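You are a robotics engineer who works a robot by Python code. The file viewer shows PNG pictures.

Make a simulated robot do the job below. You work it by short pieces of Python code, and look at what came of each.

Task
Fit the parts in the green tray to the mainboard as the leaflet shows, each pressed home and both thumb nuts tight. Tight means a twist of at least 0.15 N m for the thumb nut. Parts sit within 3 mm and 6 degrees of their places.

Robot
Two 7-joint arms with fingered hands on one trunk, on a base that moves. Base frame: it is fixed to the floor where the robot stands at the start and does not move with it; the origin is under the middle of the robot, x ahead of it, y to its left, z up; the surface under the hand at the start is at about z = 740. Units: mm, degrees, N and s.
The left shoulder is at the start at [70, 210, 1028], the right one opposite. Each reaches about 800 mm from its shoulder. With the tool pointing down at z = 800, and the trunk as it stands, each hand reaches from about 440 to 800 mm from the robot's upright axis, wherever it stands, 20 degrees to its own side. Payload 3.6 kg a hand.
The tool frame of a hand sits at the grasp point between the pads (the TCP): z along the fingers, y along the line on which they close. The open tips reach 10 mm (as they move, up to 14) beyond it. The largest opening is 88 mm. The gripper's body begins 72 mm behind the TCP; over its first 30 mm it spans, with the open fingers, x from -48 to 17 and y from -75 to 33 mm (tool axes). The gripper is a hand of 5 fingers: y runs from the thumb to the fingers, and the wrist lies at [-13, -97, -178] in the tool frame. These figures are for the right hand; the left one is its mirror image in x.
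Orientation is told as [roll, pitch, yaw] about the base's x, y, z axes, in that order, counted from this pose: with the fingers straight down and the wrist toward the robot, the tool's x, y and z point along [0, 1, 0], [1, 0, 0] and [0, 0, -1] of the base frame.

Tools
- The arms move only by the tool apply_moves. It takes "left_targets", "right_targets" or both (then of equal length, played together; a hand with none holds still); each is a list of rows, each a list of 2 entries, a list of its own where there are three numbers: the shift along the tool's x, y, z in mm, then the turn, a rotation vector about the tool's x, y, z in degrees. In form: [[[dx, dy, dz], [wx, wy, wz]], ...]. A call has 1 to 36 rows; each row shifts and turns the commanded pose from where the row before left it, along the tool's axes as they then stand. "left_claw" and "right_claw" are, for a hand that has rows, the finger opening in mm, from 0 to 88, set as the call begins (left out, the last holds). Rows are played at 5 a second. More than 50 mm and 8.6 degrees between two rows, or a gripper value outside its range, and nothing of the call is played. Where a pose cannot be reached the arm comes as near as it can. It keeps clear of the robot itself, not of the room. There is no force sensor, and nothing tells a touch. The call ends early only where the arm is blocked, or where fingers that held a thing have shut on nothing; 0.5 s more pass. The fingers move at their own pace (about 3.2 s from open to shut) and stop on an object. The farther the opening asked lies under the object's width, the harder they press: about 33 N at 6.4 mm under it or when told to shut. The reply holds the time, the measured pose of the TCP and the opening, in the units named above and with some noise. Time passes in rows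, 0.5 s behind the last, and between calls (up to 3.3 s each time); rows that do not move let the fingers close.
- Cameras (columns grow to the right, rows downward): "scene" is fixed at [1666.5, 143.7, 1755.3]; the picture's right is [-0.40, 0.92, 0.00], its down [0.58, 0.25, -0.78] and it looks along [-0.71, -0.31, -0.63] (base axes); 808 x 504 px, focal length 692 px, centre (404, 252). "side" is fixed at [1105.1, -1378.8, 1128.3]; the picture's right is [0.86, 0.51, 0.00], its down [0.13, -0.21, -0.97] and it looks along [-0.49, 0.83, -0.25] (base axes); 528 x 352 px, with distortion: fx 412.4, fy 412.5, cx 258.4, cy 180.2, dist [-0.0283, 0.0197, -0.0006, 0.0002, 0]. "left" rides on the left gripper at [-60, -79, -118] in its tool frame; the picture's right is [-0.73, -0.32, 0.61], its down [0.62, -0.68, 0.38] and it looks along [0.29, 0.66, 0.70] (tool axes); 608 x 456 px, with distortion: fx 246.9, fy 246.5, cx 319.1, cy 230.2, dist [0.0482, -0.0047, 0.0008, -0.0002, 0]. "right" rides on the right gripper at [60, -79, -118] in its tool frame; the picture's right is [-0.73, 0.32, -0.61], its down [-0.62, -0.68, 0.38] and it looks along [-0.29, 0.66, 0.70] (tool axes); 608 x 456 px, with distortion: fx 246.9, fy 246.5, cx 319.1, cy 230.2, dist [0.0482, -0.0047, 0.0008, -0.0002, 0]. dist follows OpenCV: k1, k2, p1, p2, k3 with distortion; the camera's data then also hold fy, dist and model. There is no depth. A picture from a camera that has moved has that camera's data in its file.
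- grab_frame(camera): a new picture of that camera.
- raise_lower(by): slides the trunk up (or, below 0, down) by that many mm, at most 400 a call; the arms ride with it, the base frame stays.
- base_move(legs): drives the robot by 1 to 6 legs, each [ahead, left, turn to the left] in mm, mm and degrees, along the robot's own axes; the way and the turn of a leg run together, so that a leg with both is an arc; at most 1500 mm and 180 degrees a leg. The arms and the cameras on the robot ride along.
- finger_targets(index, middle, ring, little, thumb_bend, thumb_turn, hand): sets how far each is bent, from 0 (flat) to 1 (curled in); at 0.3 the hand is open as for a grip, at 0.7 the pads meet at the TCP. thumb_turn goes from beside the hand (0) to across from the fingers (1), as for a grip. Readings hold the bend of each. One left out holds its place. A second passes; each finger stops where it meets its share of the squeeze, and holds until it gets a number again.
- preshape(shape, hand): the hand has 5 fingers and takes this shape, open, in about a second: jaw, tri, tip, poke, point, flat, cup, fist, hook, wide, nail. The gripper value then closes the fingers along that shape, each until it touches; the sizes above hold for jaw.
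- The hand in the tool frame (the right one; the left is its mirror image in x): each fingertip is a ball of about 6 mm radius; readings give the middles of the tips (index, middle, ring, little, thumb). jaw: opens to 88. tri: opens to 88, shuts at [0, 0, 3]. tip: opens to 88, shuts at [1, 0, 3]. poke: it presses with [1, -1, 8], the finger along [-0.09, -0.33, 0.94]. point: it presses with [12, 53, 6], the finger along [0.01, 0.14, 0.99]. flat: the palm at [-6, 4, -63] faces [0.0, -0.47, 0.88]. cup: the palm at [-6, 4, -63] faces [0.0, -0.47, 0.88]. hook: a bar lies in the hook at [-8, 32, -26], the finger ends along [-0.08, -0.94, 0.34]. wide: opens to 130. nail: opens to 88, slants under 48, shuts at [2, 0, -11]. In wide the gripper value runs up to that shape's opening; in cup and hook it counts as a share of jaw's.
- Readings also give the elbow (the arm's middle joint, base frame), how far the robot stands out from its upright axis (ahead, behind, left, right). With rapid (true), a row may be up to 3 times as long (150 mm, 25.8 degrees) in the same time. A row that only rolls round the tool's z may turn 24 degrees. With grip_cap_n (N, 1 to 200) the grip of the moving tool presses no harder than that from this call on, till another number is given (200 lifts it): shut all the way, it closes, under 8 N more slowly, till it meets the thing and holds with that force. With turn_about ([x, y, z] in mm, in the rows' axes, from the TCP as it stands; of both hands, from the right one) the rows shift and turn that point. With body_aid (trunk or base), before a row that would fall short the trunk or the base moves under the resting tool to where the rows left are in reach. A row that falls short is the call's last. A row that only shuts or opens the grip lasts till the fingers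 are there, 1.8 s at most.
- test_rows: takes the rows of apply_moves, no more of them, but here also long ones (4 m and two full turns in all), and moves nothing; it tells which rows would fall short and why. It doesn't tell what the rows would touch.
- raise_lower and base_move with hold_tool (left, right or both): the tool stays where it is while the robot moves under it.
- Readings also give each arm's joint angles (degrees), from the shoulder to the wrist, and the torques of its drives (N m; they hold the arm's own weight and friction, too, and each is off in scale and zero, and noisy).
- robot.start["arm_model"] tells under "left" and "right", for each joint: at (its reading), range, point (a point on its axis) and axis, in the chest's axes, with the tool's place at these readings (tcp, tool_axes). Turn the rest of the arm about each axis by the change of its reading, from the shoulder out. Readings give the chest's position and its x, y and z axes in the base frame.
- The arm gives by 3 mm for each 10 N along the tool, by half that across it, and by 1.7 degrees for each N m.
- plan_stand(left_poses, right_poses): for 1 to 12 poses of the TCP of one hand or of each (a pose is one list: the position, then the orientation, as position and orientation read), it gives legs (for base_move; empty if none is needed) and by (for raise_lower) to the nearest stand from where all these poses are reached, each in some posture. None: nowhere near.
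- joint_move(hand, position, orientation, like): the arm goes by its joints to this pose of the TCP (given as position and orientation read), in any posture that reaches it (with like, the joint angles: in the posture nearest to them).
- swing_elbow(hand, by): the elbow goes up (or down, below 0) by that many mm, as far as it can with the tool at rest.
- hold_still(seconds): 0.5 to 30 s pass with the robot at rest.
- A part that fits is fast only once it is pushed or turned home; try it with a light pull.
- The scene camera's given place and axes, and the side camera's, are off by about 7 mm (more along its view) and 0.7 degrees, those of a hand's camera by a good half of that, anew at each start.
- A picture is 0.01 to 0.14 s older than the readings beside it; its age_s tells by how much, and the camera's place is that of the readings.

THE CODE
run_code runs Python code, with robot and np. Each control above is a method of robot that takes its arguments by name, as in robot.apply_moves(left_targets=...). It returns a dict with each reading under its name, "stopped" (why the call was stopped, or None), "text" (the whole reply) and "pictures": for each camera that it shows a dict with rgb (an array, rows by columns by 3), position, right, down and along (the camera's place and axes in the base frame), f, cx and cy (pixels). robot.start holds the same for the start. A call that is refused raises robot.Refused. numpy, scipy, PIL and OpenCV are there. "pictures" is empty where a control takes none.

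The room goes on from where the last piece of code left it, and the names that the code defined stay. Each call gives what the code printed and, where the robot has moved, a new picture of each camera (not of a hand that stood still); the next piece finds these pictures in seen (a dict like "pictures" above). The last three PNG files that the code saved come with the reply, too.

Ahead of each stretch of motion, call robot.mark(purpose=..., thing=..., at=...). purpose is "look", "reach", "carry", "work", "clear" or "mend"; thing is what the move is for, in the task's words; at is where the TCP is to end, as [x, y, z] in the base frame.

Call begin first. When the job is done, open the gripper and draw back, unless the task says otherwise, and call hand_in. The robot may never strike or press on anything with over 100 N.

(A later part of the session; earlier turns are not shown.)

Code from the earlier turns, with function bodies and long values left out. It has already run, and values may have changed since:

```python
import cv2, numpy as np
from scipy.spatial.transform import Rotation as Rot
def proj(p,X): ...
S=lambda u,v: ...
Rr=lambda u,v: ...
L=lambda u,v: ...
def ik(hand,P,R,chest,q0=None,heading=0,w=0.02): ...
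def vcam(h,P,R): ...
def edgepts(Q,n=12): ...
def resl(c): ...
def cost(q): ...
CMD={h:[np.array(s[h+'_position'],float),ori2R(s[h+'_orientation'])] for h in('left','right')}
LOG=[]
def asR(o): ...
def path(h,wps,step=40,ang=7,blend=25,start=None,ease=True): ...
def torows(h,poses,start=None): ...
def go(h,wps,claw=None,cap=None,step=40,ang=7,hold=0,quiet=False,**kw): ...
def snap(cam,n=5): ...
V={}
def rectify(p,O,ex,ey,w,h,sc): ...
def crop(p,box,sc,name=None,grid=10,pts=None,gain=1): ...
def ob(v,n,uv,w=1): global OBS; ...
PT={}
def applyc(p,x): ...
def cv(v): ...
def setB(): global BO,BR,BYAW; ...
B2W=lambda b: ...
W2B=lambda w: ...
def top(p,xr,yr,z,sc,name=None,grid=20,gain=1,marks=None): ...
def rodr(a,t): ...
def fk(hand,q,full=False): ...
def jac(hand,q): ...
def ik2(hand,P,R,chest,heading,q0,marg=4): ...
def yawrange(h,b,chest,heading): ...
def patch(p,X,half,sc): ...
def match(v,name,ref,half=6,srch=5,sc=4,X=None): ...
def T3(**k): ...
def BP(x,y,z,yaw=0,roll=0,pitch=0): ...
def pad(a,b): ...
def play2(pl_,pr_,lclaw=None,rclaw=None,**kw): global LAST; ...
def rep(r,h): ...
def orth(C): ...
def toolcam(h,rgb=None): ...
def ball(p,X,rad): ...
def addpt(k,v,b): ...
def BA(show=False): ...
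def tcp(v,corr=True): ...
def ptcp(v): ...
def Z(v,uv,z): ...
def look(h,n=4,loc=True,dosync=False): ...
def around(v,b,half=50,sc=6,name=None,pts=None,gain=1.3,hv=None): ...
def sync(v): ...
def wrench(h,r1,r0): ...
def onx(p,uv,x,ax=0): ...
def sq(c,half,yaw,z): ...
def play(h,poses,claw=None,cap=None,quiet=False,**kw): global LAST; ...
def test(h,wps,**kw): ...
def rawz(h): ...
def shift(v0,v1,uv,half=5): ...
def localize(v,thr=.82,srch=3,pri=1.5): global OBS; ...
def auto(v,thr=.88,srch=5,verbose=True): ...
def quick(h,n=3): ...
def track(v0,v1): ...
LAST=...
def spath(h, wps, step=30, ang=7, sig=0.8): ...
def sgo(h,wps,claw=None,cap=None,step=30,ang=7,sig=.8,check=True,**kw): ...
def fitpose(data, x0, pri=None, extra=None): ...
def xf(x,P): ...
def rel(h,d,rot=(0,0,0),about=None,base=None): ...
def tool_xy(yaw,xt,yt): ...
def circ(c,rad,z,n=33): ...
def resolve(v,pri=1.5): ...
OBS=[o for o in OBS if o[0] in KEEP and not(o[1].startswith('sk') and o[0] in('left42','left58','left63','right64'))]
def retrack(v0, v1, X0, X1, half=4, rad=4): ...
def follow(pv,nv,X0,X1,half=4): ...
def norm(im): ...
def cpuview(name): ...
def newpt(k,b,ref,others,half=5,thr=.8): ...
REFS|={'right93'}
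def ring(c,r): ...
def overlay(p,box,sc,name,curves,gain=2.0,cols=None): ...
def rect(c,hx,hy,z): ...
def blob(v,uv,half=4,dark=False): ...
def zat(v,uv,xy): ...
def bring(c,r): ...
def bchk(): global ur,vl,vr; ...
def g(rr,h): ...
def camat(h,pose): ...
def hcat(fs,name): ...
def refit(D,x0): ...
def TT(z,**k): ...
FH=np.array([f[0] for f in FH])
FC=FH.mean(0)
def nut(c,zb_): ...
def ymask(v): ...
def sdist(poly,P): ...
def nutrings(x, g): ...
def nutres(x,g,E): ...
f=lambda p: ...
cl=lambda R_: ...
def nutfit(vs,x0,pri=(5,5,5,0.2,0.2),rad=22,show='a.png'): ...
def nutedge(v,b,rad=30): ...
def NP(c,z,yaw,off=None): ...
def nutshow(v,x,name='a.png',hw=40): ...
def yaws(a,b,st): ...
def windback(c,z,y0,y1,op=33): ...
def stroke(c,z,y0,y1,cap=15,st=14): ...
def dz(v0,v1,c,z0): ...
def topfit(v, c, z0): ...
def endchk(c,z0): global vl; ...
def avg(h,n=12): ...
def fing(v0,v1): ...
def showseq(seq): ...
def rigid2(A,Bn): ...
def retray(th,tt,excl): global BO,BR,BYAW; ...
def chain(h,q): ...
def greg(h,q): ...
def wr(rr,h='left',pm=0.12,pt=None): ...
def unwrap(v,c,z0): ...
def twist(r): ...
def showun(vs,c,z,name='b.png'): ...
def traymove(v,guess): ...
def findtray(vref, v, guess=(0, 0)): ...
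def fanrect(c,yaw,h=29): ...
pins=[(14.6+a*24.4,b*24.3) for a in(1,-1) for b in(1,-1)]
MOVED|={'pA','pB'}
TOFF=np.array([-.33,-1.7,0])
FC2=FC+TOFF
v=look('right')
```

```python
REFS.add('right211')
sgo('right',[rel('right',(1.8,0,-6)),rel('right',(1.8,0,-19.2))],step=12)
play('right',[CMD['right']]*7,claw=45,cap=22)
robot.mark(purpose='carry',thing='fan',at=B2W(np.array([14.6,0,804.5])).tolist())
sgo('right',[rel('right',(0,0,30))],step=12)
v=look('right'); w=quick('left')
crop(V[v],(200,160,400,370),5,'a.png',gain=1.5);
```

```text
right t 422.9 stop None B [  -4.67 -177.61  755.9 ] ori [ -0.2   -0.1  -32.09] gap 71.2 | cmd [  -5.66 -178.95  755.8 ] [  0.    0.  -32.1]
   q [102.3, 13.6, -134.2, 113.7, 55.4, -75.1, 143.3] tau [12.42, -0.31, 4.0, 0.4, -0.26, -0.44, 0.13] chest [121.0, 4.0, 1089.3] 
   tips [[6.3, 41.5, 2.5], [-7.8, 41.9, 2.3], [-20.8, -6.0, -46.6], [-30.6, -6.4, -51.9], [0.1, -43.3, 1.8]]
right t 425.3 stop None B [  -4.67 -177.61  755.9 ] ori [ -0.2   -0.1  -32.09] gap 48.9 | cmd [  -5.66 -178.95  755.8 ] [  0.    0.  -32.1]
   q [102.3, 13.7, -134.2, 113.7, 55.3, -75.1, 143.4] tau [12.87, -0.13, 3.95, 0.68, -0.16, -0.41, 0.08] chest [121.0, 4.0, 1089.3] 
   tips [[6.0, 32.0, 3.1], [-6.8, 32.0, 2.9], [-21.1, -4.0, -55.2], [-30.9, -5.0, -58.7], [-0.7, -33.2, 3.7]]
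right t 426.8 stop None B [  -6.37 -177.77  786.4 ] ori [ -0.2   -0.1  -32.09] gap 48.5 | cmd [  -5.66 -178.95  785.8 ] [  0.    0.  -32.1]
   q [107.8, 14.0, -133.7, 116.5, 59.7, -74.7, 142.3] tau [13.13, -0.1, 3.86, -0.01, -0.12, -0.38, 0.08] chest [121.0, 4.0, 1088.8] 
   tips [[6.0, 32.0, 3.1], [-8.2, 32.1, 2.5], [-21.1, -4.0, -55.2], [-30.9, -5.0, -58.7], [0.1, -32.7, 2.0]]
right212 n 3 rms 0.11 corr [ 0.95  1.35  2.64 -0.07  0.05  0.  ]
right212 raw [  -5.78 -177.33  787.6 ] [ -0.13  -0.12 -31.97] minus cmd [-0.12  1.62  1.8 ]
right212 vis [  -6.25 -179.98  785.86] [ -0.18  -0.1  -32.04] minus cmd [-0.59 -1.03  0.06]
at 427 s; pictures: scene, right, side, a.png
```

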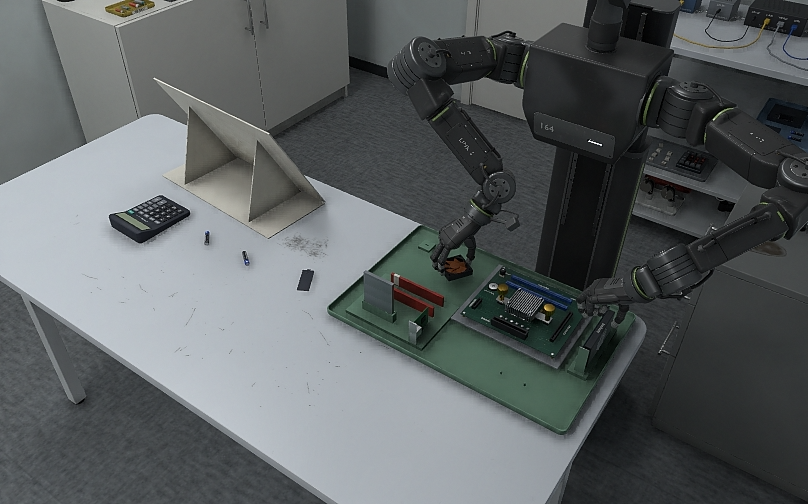

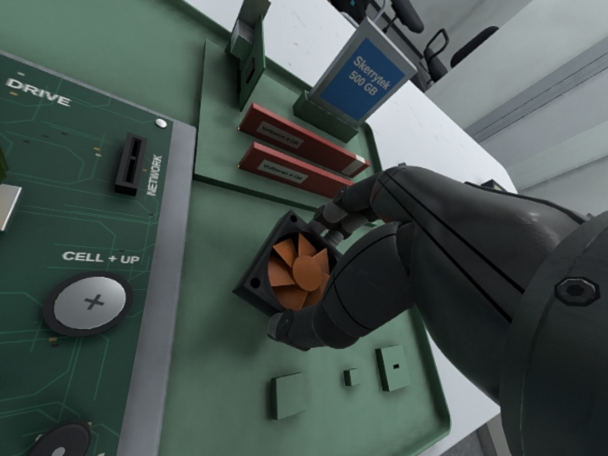

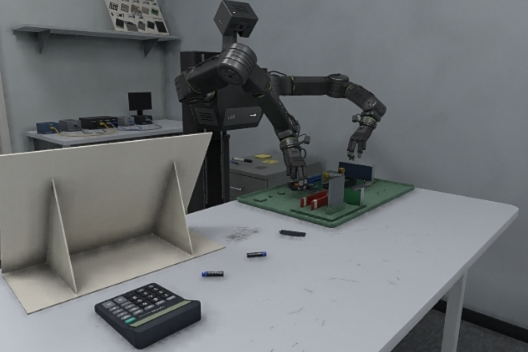

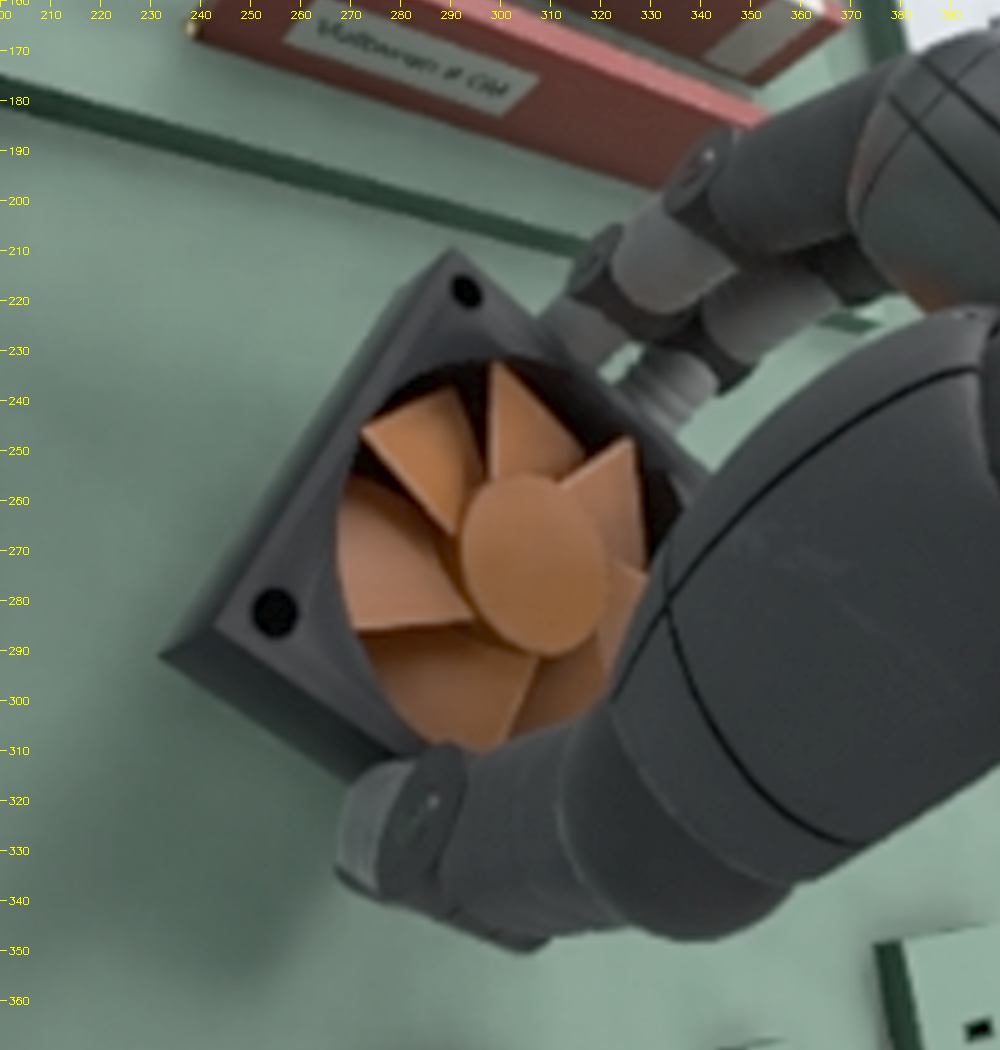

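```python
sgo('right',[BP(-3,-165,828,-29),BP(14.6,-25,832,0),BP(14.6,0,829,0),BP(14.6,0,816,0)],step=22,ang=6)
v=look('right'); w=quick('left'); localize(w)
crop(V[v],(170,140,400,370),4,'a.png',gain=1.5)
around(w,(14.6,0,805),55,8,'b.png',gain=1.5);
```

```text
right t 429.7 stop None B [ 13.8    2.37 817.2 ] ori [-0.2  -0.1  -0.19] gap 48.4 | cmd [ 14.6   0.  816. ] [0. 0. 0.]
   q [101.5, -1.4, -118.5, 98.4, 58.3, -69.2, 111.9] tau [12.81, 1.39, 5.13, -0.14, -0.37, -0.2, 0.13] chest [121.3, 4.4, 1089.7] 
   tips [[7.6, 31.7, 4.9], [-6.2, 31.7, 2.8], [-21.1, -4.0, -55.2], [-30.9, -5.0, -58.7], [-1.4, -32.8, 3.3]]
right214 n 13 rms 0.32 corr [ 0.94  2.32  1.51  0.02 -0.01 -0.02]
right214 raw [ 14.47   2.41 817.89] [-0.13 -0.04 -0.27] minus cmd [-0.13  2.41  1.89]
right214 vis [ 14.22  -0.12 816.54] [-0.13 -0.05 -0.24] minus cmd [-0.38 -0.12  0.54]
left215 n 8 rms 0.24 corr [-0.6  -1.36  0.6   0.02 -0.04 -0.  ]
left215 box (np.float64(233.0), np.float64(114.0)) scale 8
at 430 s; pictures: scene, right, side, a.png, b.png
```

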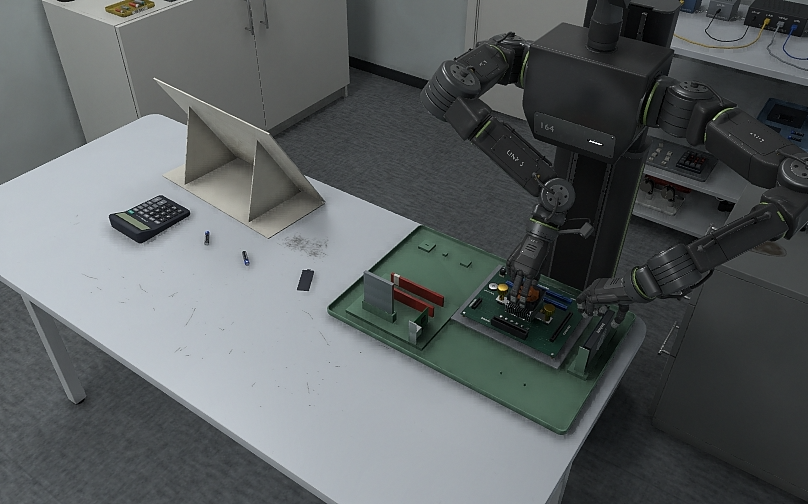

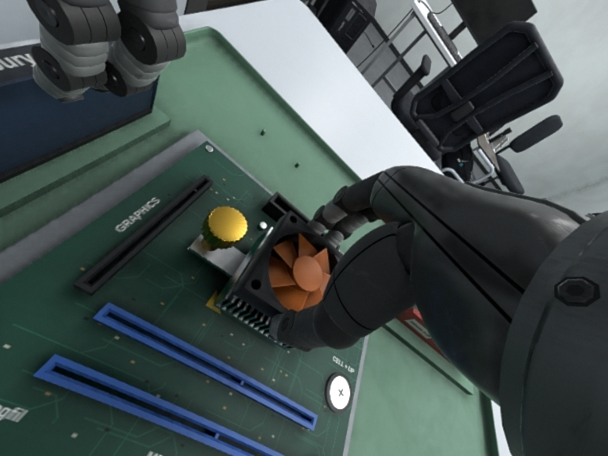

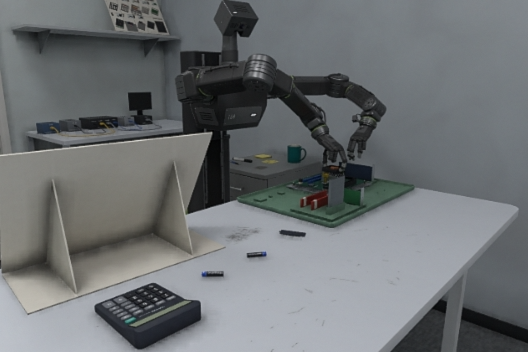

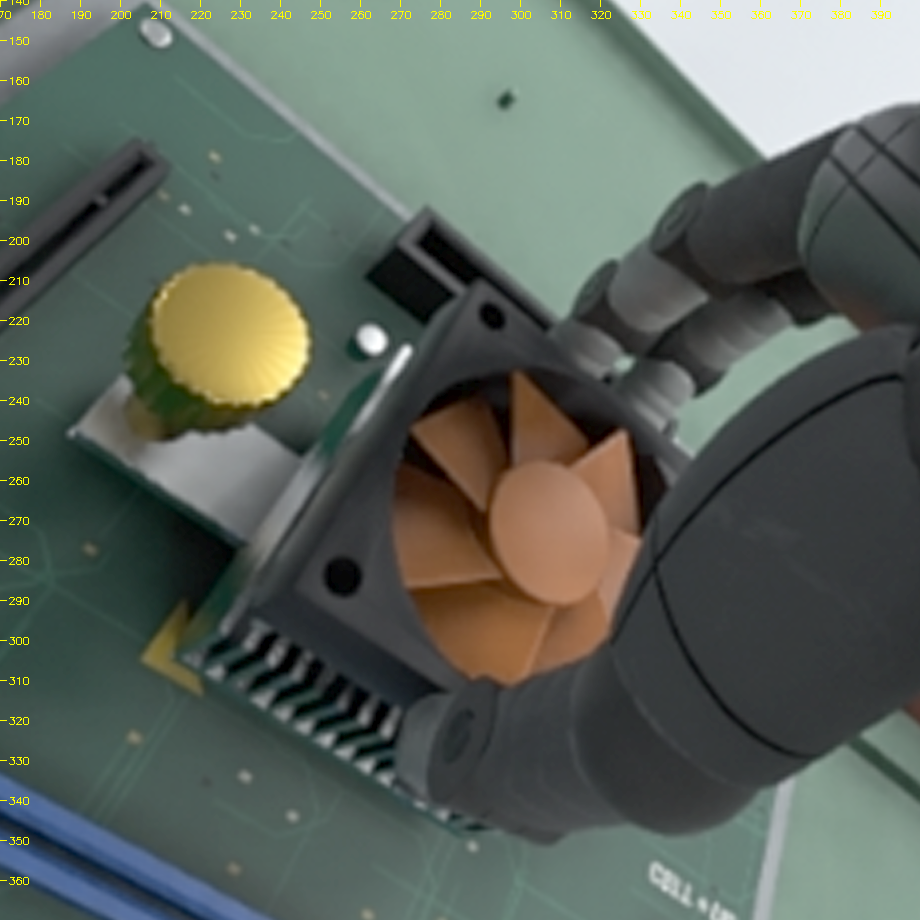

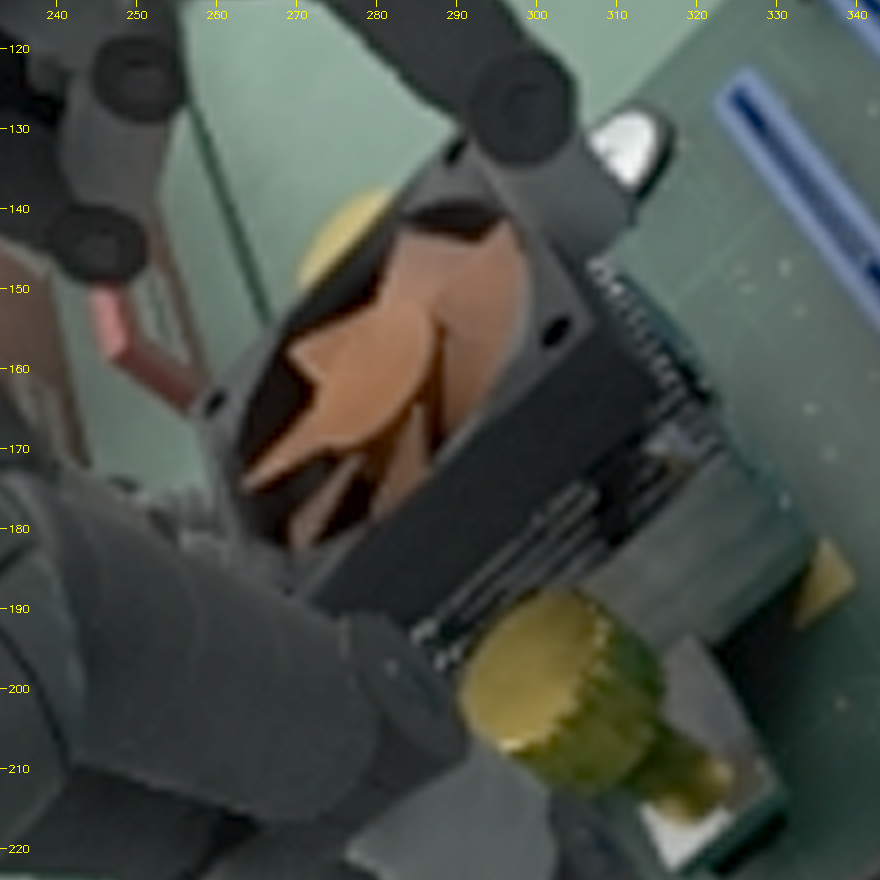

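```python
vr,vl='right214','left215'
a=24.25
D=[(vr,(a,a,0),(293,218.6),4),(vr,(-a,a,0),(255.5,284.2),6),(vl,(-a,a,0),(302.4,155.5),3),(vl,(-a,-a,0),(289.8,132.8),2),(vl,(a,-a,0),(259.8,164.3),2)]
D=[(v,m,blob(v,uv,h,True)) for v,m,uv,h in D];print([d[2] for d in D])
xf=fitpose(D,[14.6,0,817.5,0,0,0])
fs=[]
for v in ['left209','left204','left206','left207','left192','left187','left175']:
    print(v,W2B(cv(v)['position']).round(0),len([o for o in OBS if o[0]==v]))
for i,v in enumerate(['left204','left206','left187']):
    top(v,(-20,50),(-35,35),798,9,f't{i}.png',gain=1.2,marks=pins);fs.append(f't{i}.png')
hcat(fs,'a.png')
```

```text
[array([293.05, 219.05]), array([255.59, 284.04]), array([302.88, 156.23]), array([290.15, 132.97]), array([259.83, 164.36])]
pose [ 13.24  -0.18 818.7   -0.41  -0.43   0.17] sd [0.25 0.25 0.33 0.61 0.56 0.32] 
res [[0.1, 0.3], [-0.3, -0.0], [-0.4, -0.2], [-0.1, 0.3], [-0.1, -0.0]]
left209 [-48. 229. 946.] 12
left204 [ 47.  12. 921.] 15
left206 [-50. 156. 883.] 4
left207 [-53. 168. 866.] 0
left192 [ 44.  43. 913.] 13
left187 [ 40.  45. 915.] 14
left175 [-78.  82. 930.] 16
at 430 s; pictures: t1.png, t2.png, a.png
```

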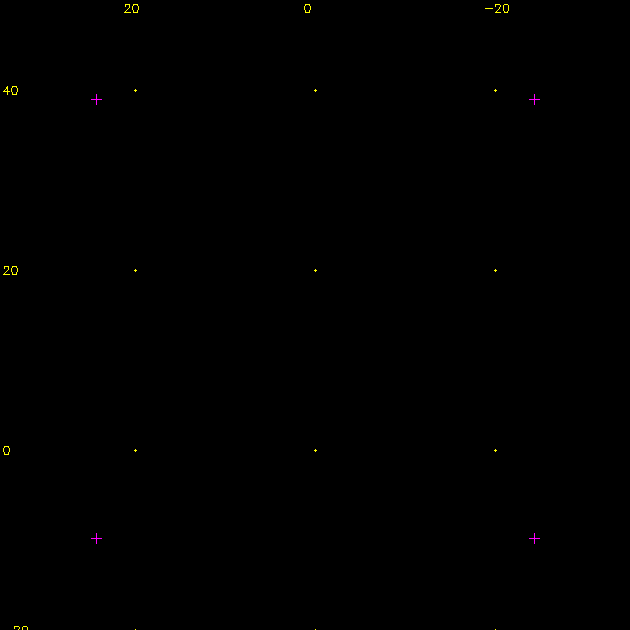

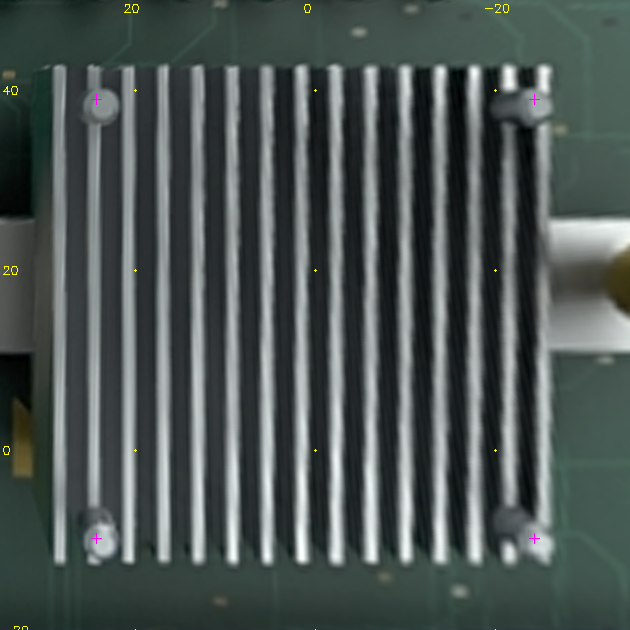

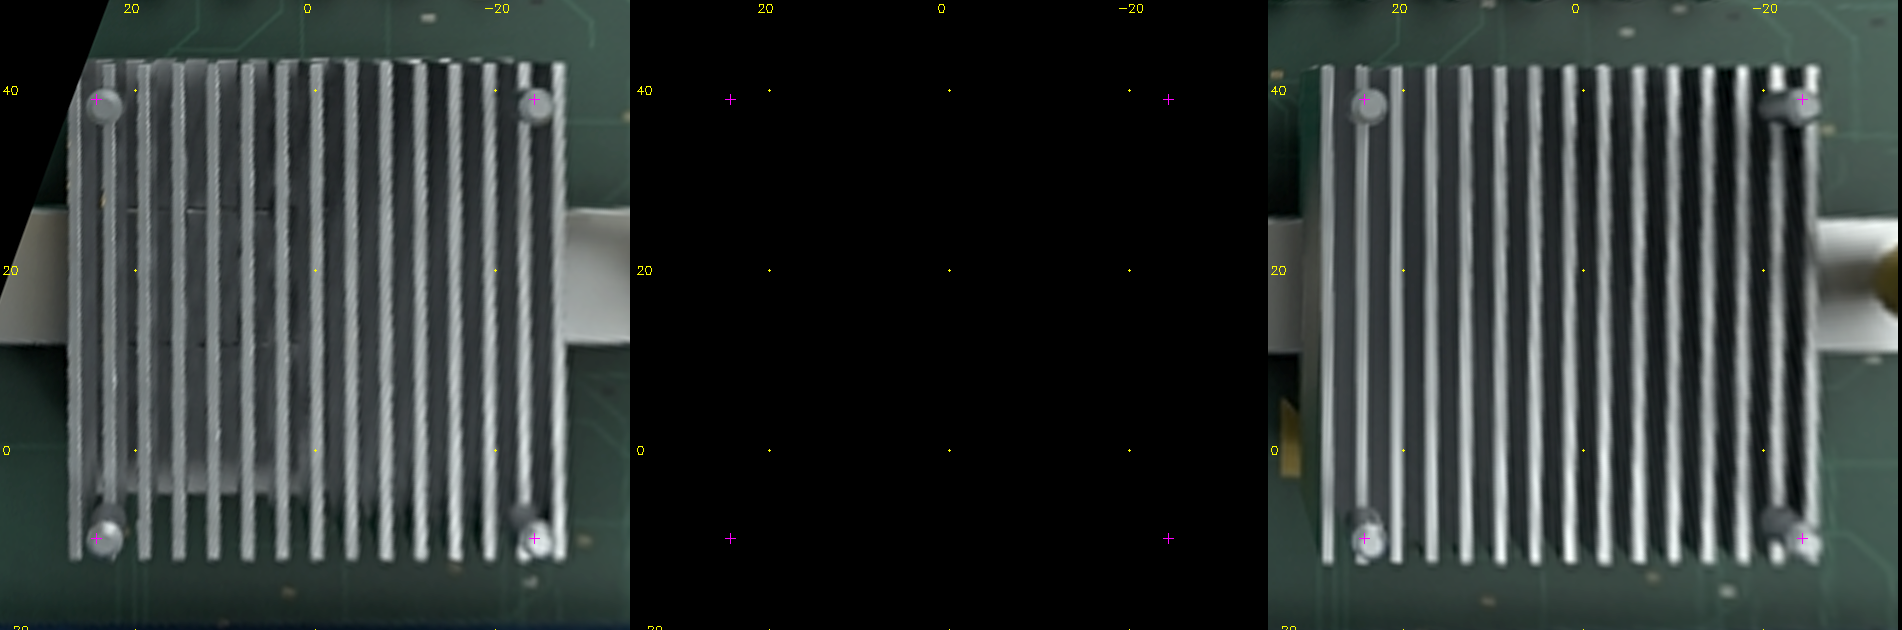

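```python
def fanfit(x0):
    global vr,vl
    vr=look('right'); vl=quick('left'); localize(vl)
    R=Rot.from_euler('xyz',x0[3:],degrees=True).as_matrix()
    D=[]
    for v,m,h in [(vr,(a,a,0),4),(vr,(-a,a,0),6),(vl,(-a,a,0),3),(vl,(-a,-a,0),2),(vl,(a,-a,0),2)]:
        u0=proj(cv(v),B2W(x0[:3]+R@np.array(m,float)));u=blob(v,u0,h,True);u=blob(v,u,h,True);D.append((v,m,u))
    print([d[2] for d in D])
    return fitpose(D,x0)
REFS.add('right214')
rfree=sgo('right',[rel('right',(.9,-.4,-6))],step=5)
xf=fanfit(xf+np.array([.8,-.4,-6,0,0,0]))
crop(V[vr],(190,170,370,350),5,'a.png',gain=1.5)
around(vl,(14.6,0,805),55,8,'b.png',gain=1.5);
```

```text
right t 430.9 stop None B [ 16.73   1.56 810.9 ] ori [-0.2  -0.1  -0.19] gap 48.3 | cmd [ 15.5  -0.4 810. ] [ 0.  0. -0.]
   q [100.6, -1.4, -119.0, 97.8, 57.3, -68.8, 112.0] tau [13.19, 1.47, 4.81, -0.35, -0.34, -0.15, 0.07] chest [121.1, 4.5, 1089.7] 
   tips [[6.9, 31.8, 3.2], [-6.2, 31.7, 2.8], [-21.1, -4.0, -55.2], [-30.9, -5.0, -58.7], [-0.3, -33.1, 1.2]]
right216 n 10 rms 0.2 corr [ 1.12  1.97  0.91 -0.04  0.01  0.03]
right216 raw [ 16.75   1.16 810.08] [-0.1  -0.2  -0.17] minus cmd [1.25 1.56 0.08]
right216 vis [ 16.28  -1.21 809.36] [-0.09 -0.19 -0.22] minus cmd [ 0.78 -0.81 -0.64]
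left217 n 9 rms 0.38 corr [-0.77 -1.39  0.89  0.02 -0.   -0.02]
[array([293.03, 218.33]), array([254.44, 283.27]), array([306.12, 161.88]), array([294.44, 137.13]), array([263.63, 168.6 ])]
pose [ 14.91  -0.64 811.56   0.61  -1.13  -0.35] sd [0.32 0.29 0.42 0.76 0.71 0.35] 
res [[0.1, 0.3], [-0.5, -0.0], [-0.4, -0.3], [-0.5, 1.8], [-0.0, -0.1]]
left217 box (np.float64(232.0), np.float64(114.0)) scale 8
at 431 s; pictures: scene, right, side, a.png, b.png
```

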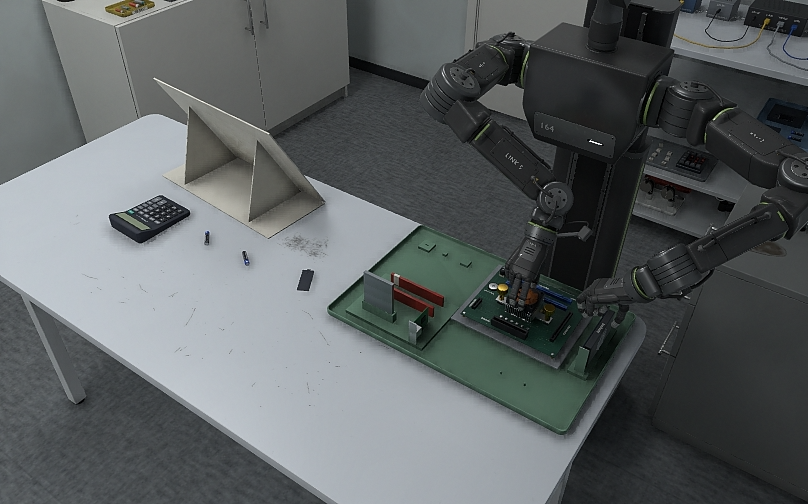

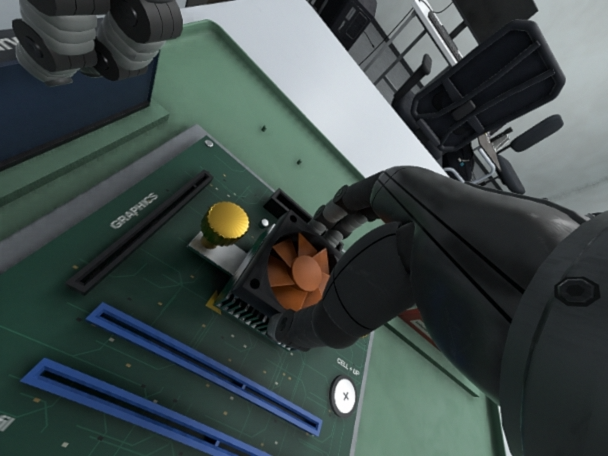

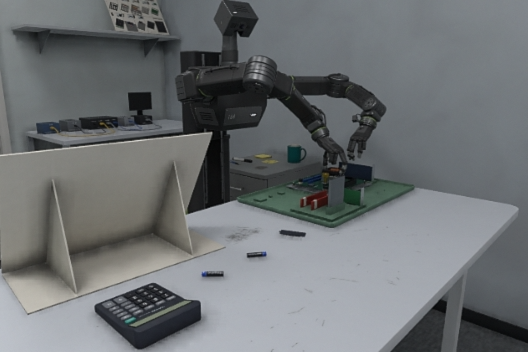

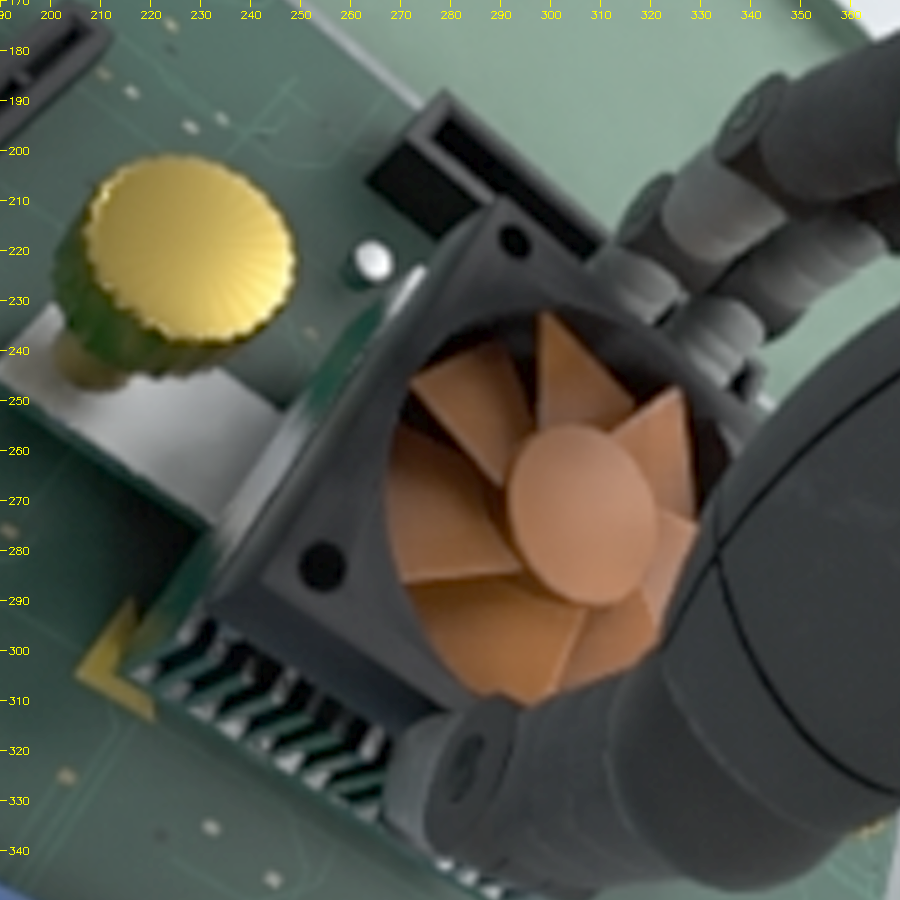

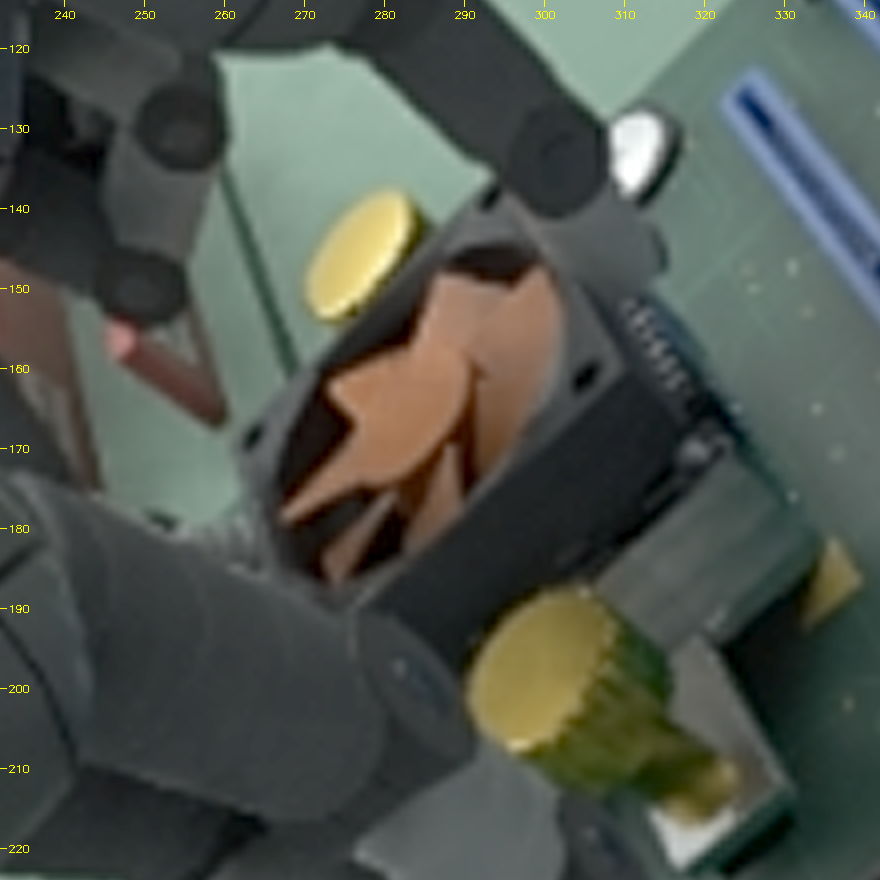

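```python
r=play('right',[rel('right',(-1.1,.4,0)),rel('right',(-1.1,.4,-1.5)),rel('right',(-1.1,.4,-3.5))])
wrench('right',r,rfree)
xf=fanfit(xf+np.array([-.9,0,-3.2,0,0,0]))
crop(V[vr],(190,170,370,350),5,'a.png',gain=1.5)
around(vl,(14.6,0,805),55,8,'b.png',gain=1.5);
```

```text
right t 431.9 stop None B [ 15.23   0.94 806.4 ] ori [-0.2  -0.1  -0.19] gap 48.3 | cmd [ 14.4   0.  806.5] [ 0.  0. -0.]
   q [100.1, -1.5, -119.3, 97.7, 56.9, -68.7, 112.3] tau [13.06, 0.64, 4.87, -0.59, -0.52, -0.16, 0.15] chest [121.1, 4.5, 1089.7] 
   tips [[6.9, 31.8, 3.2], [-6.2, 31.7, 2.8], [-21.1, -4.0, -55.2], [-30.9, -5.0, -58.7], [-0.3, -33.1, 1.2]]
wrench on tool (tool axes) [-2.88 -0.46 -1.57  0.28  0.39 -0.29] | vertical only: F -0.5 at x,y -262.4 -535.8
right218 n 10 rms 0.21 corr [ 0.69  2.08  1.34  0.01 -0.02  0.04]
right218 raw [ 16.     0.78 807.19] [-0.15 -0.09 -0.22] minus cmd [1.6  0.78 0.69]
right218 vis [ 15.68  -1.34 805.85] [-0.11 -0.1  -0.23] minus cmd [ 1.28 -1.34 -0.65]
left219 n 9 rms 0.37 corr [-0.77 -1.39  0.89  0.03 -0.   -0.01]
[array([293.18, 218.5 ]), array([254.59, 282.66]), array([309.25, 164.33]), array([296.18, 139.89]), array([266.21, 169.89])]
pose [ 14.82  -1.02 807.71  -0.46  -0.84  -0.69] sd [0.32 0.31 0.45 0.76 0.73 0.37] 
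res [[0.1, 0.4], [-0.4, -0.0], [-0.9, -0.3], [-0.1, 0.7], [-0.2, -0.0]]
left219 box (np.float64(232.0), np.float64(114.0)) scale 8
at 432 s; pictures: scene, right, side, a.png, b.png
```

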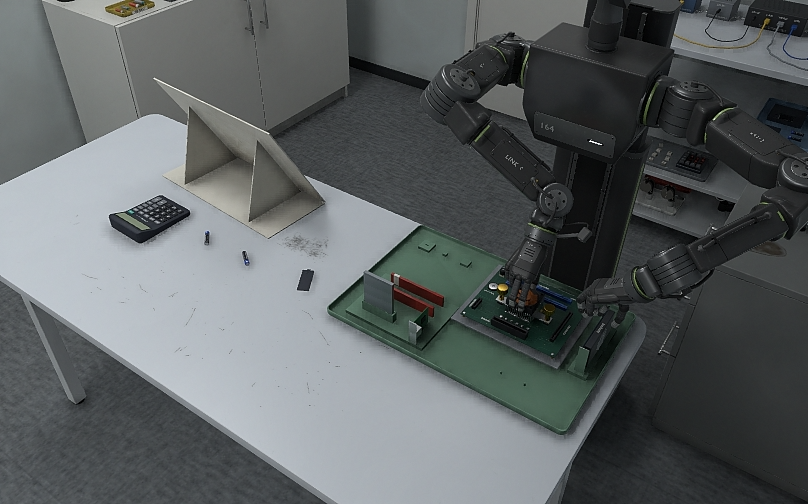

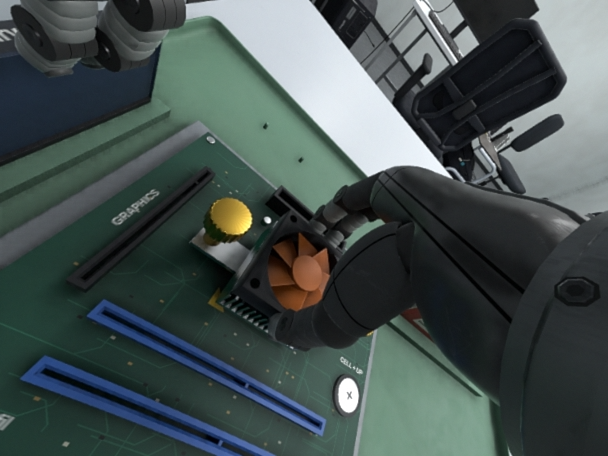

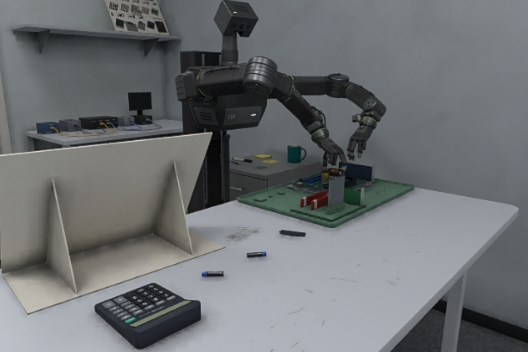

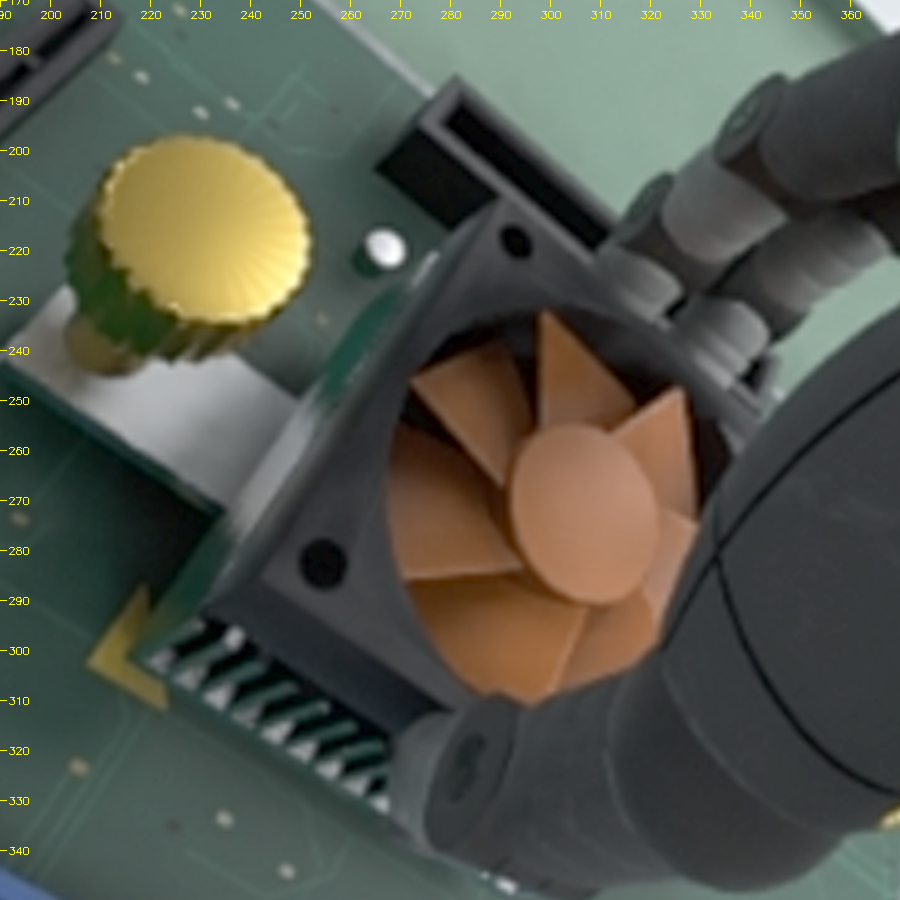

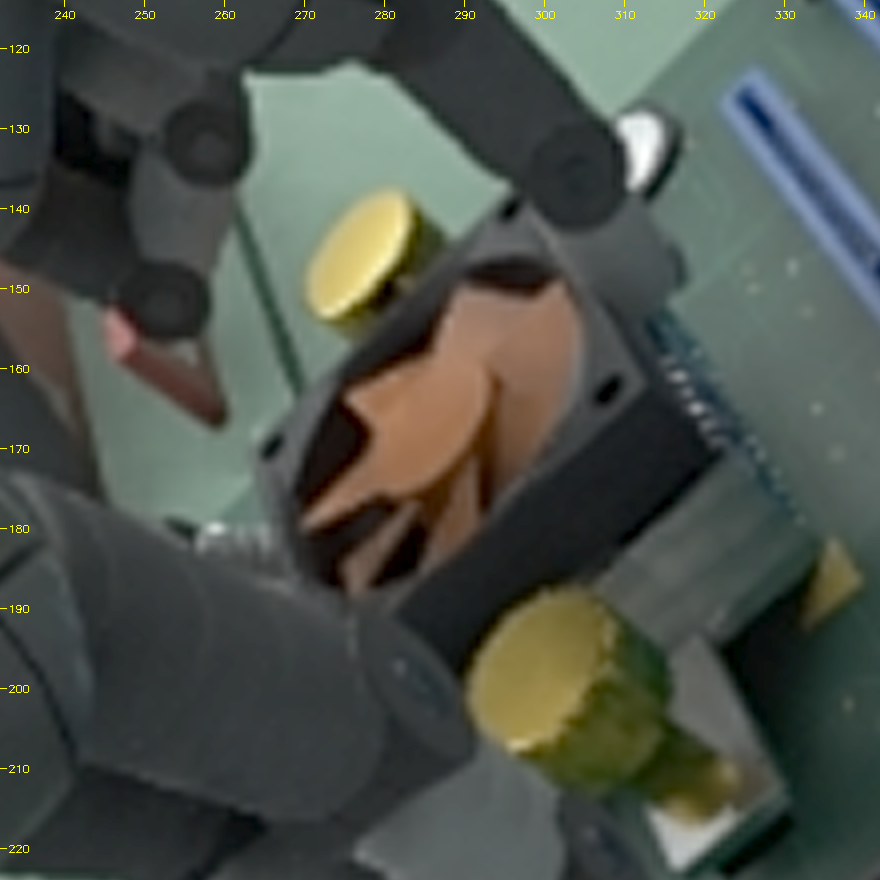

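```python
robot.mark(purpose='work',thing='fan',at=B2W(np.array([15,-.5,803])).tolist())
rfree=r
r=play('right',[rel('right',(-.3,.3,-1.5)),rel('right',(-.4,.4,-3)),rel('right',(-.4,.4,-5)),rel('right',(-.4,.4,-7)),rel('right',(-.4,.4,-8))])
wrench('right',r,rfree)
xf=fanfit(xf+np.array([-.3,0,-2,0,0,0]))
crop(V[vr],(190,170,370,350),5,'a.png',gain=1.5)
around(vl,(14.6,0,805),55,8,'b.png',gain=1.5);
```

```text
right t 433.1 stop None B [ 13.61   1.82 802.5 ] ori [-0.2  -0.3  -0.29] gap 48.3 | cmd [ 14.    0.4 798.5] [ 0.  0. -0.]
   q [98.3, -1.1, -118.3, 97.2, 55.3, -69.8, 111.7] tau [8.38, -0.59, 2.66, 0.71, 0.55, 0.53, 0.01] chest [121.9, 4.8, 1089.7] 
   tips [[6.9, 31.8, 3.2], [-7.9, 32.0, 3.0], [-21.1, -4.0, -55.2], [-30.9, -5.0, -58.7], [-0.3, -33.1, 1.2]]
wrench on tool (tool axes) [-2.19  0.42 -9.83 -0.34  0.19  0.02] | vertical only: F -9.0 at x,y -10.7 49.2
right220 n 6 rms 0.08 corr [ 1.14  2.22  1.62  0.    0.02 -0.06]
right220 raw [ 15.25   1.57 803.37] [ 0.05 -0.23 -0.32] minus cmd [1.25 1.17 4.87]
right220 vis [ 15.18  -1.17 802.12] [-0.   -0.22 -0.28] minus cmd [ 1.18 -1.57  3.62]
left221 n 11 rms 0.35 corr [-0.83 -1.09  1.46  0.01 -0.01 -0.02]
[array([294.61, 218.02]), array([256.3 , 282.22]), array([311.06, 166.2 ]), array([297.49, 141.68]), array([267.77, 171.17])]
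pose [ 14.6   -1.24 805.2   -1.05  -0.88  -0.68] sd [0.31 0.29 0.43 0.75 0.7  0.37] 
res [[0.0, 0.4], [-0.3, -0.0], [-0.9, -0.3], [-0.0, 0.5], [-0.3, -0.0]]
left221 box (np.float64(232.0), np.float64(114.0)) scale 8
at 433 s; pictures: scene, right, side, a.png, b.png
```

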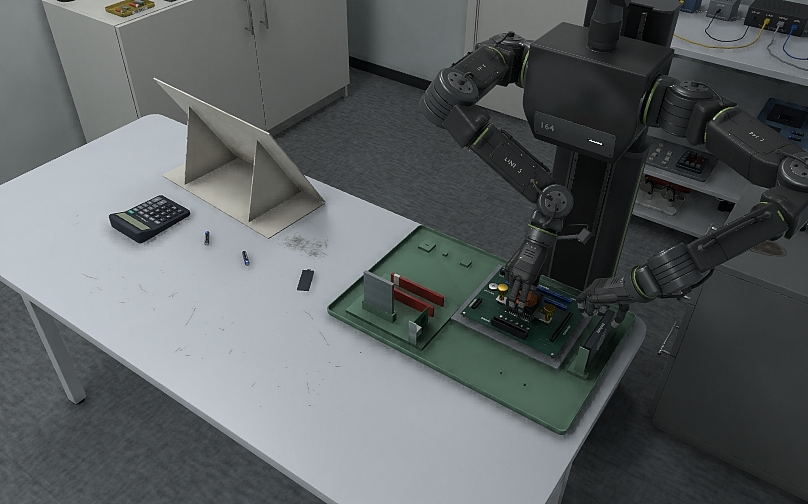

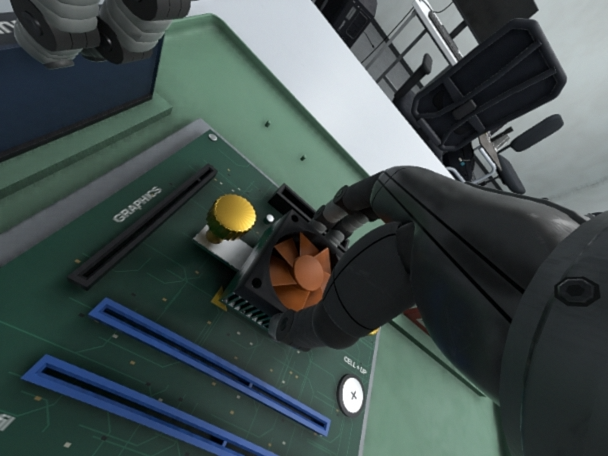

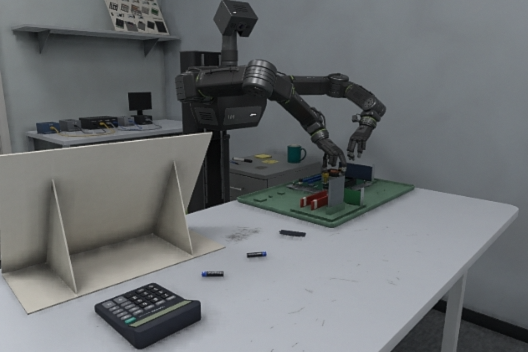

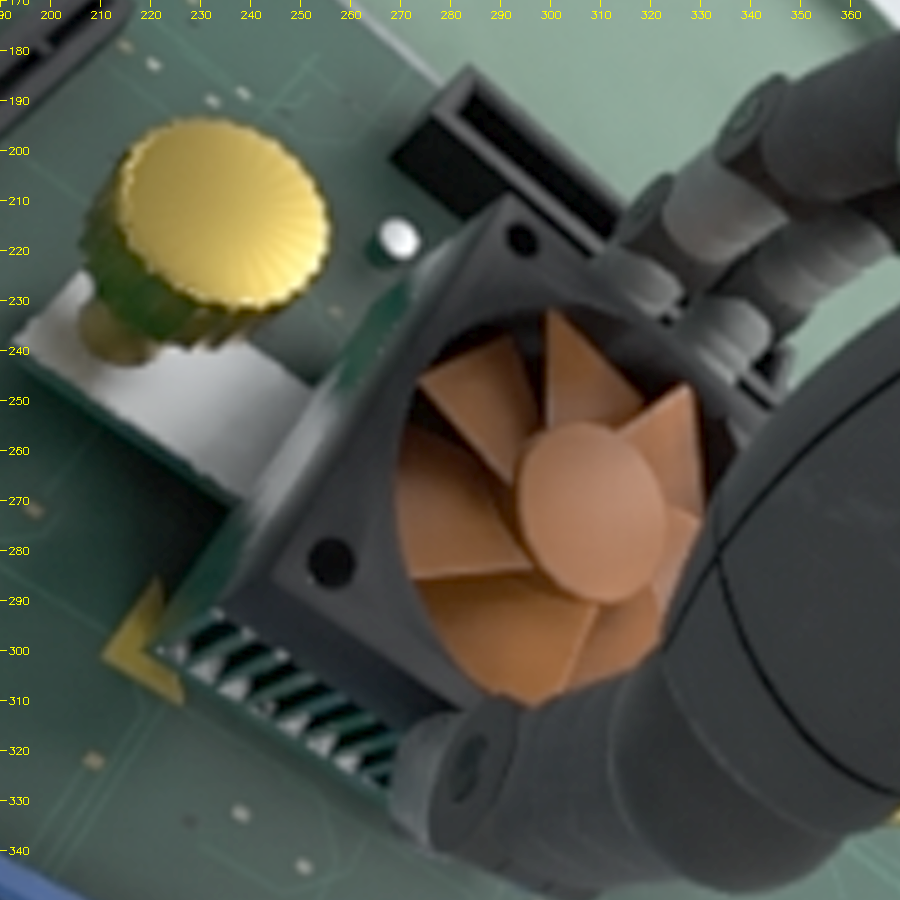

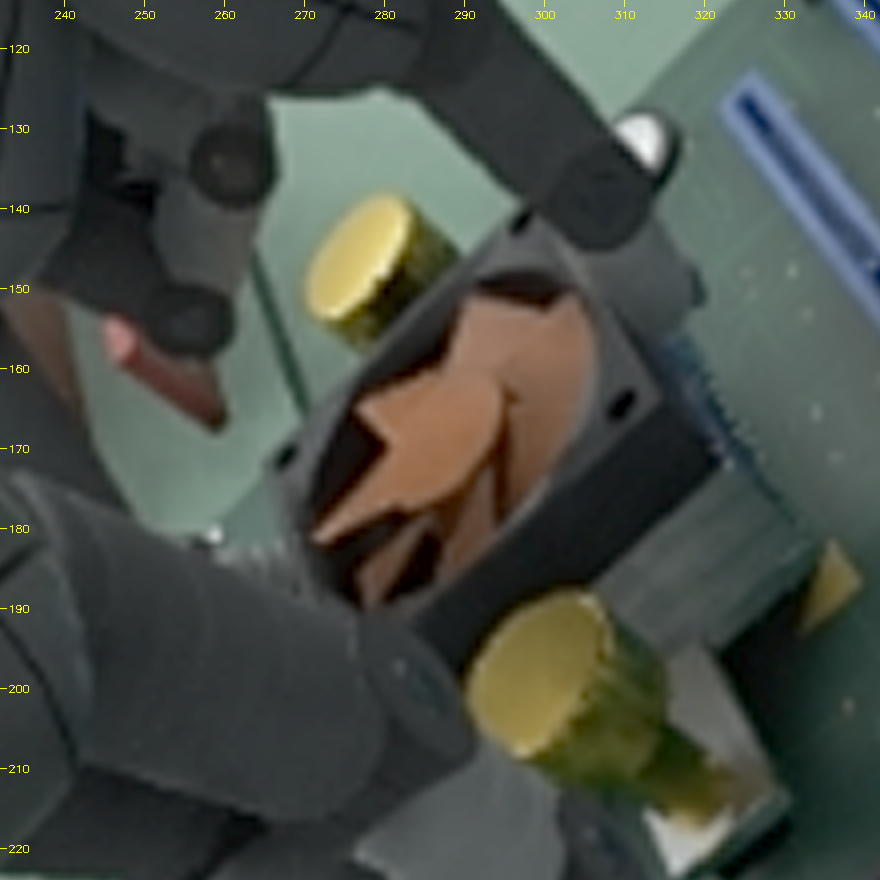

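```python
v0=vl
r=play('right',[rel('right',(0,0,-2)),rel('right',(0,0,-4)),rel('right',(0,0,-6)),rel('right',(0,0,-7))])
wrench('right',r,rfree)
xf=fanfit(xf)
for uv in [(291,168),(308,165),(280,180)]: print(shift(v0,vl,uv,6))
crop(V[vr],(190,170,370,350),5,'a.png',gain=1.5)
around(vl,(14.6,0,805),55,8,'b.png',gain=1.5);
```

```text
right t 434.5 stop None B [ 14.21   0.92 799.1 ] ori [ 0.   -0.6  -0.29] gap 48.7 | cmd [ 14.    0.4 791.5] [ 0.  0. -0.]
   q [97.8, -1.3, -118.5, 96.7, 54.9, -69.7, 111.8] tau [4.02, -1.02, -0.32, 1.51, 1.38, 0.83, -0.07] chest [119.4, 5.6, 1089.4] 
   tips [[6.9, 31.8, 3.2], [-8.3, 32.5, 2.0], [-21.1, -4.0, -55.2], [-30.9, -5.0, -58.7], [-1.2, -31.7, 2.1]]
wrench on tool (tool axes) [ -2.63   0.25 -20.52  -0.3    0.23   0.  ] | vertical only: F -19.5 at x,y -6.1 19.6
right222 n 4 rms 0.09 corr [ 0.92  3.01  1.28 -0.03  0.02  0.01]
right222 raw [ 15.85   2.4  801.16] [ 0.05 -0.58 -0.28] minus cmd [1.85 2.   9.66]
right222 vis [ 14.88  -0.59 799.68] [ 0.03 -0.58 -0.31] minus cmd [ 0.88 -0.99  8.18]
left223 n 11 rms 0.37 corr [-0.86 -1.19  1.23  0.02 -0.01 -0.  ]
[array([297.25, 217.02]), array([259.57, 281.61]), array([310.36, 166.25]), array([297.49, 141.95]), array([267.73, 171.61])]
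pose [ 14.29  -1.15 805.35  -0.87  -0.73  -0.51] sd [0.3  0.25 0.39 0.67 0.58 0.33] 
res [[-0.0, 0.2], [-0.1, -0.1], [-0.2, -0.3], [-0.0, 0.4], [-0.2, -0.1]]
(np.float64(-0.1), np.float64(0.5), 1.0)
(np.float64(0.0), np.float64(0.4), 1.0)
(np.float64(0.0), np.float64(0.4), 0.98)
left223 box (np.float64(232.0), np.float64(115.0)) scale 8
at 435 s; pictures: scene, side, a.png, b.png
```

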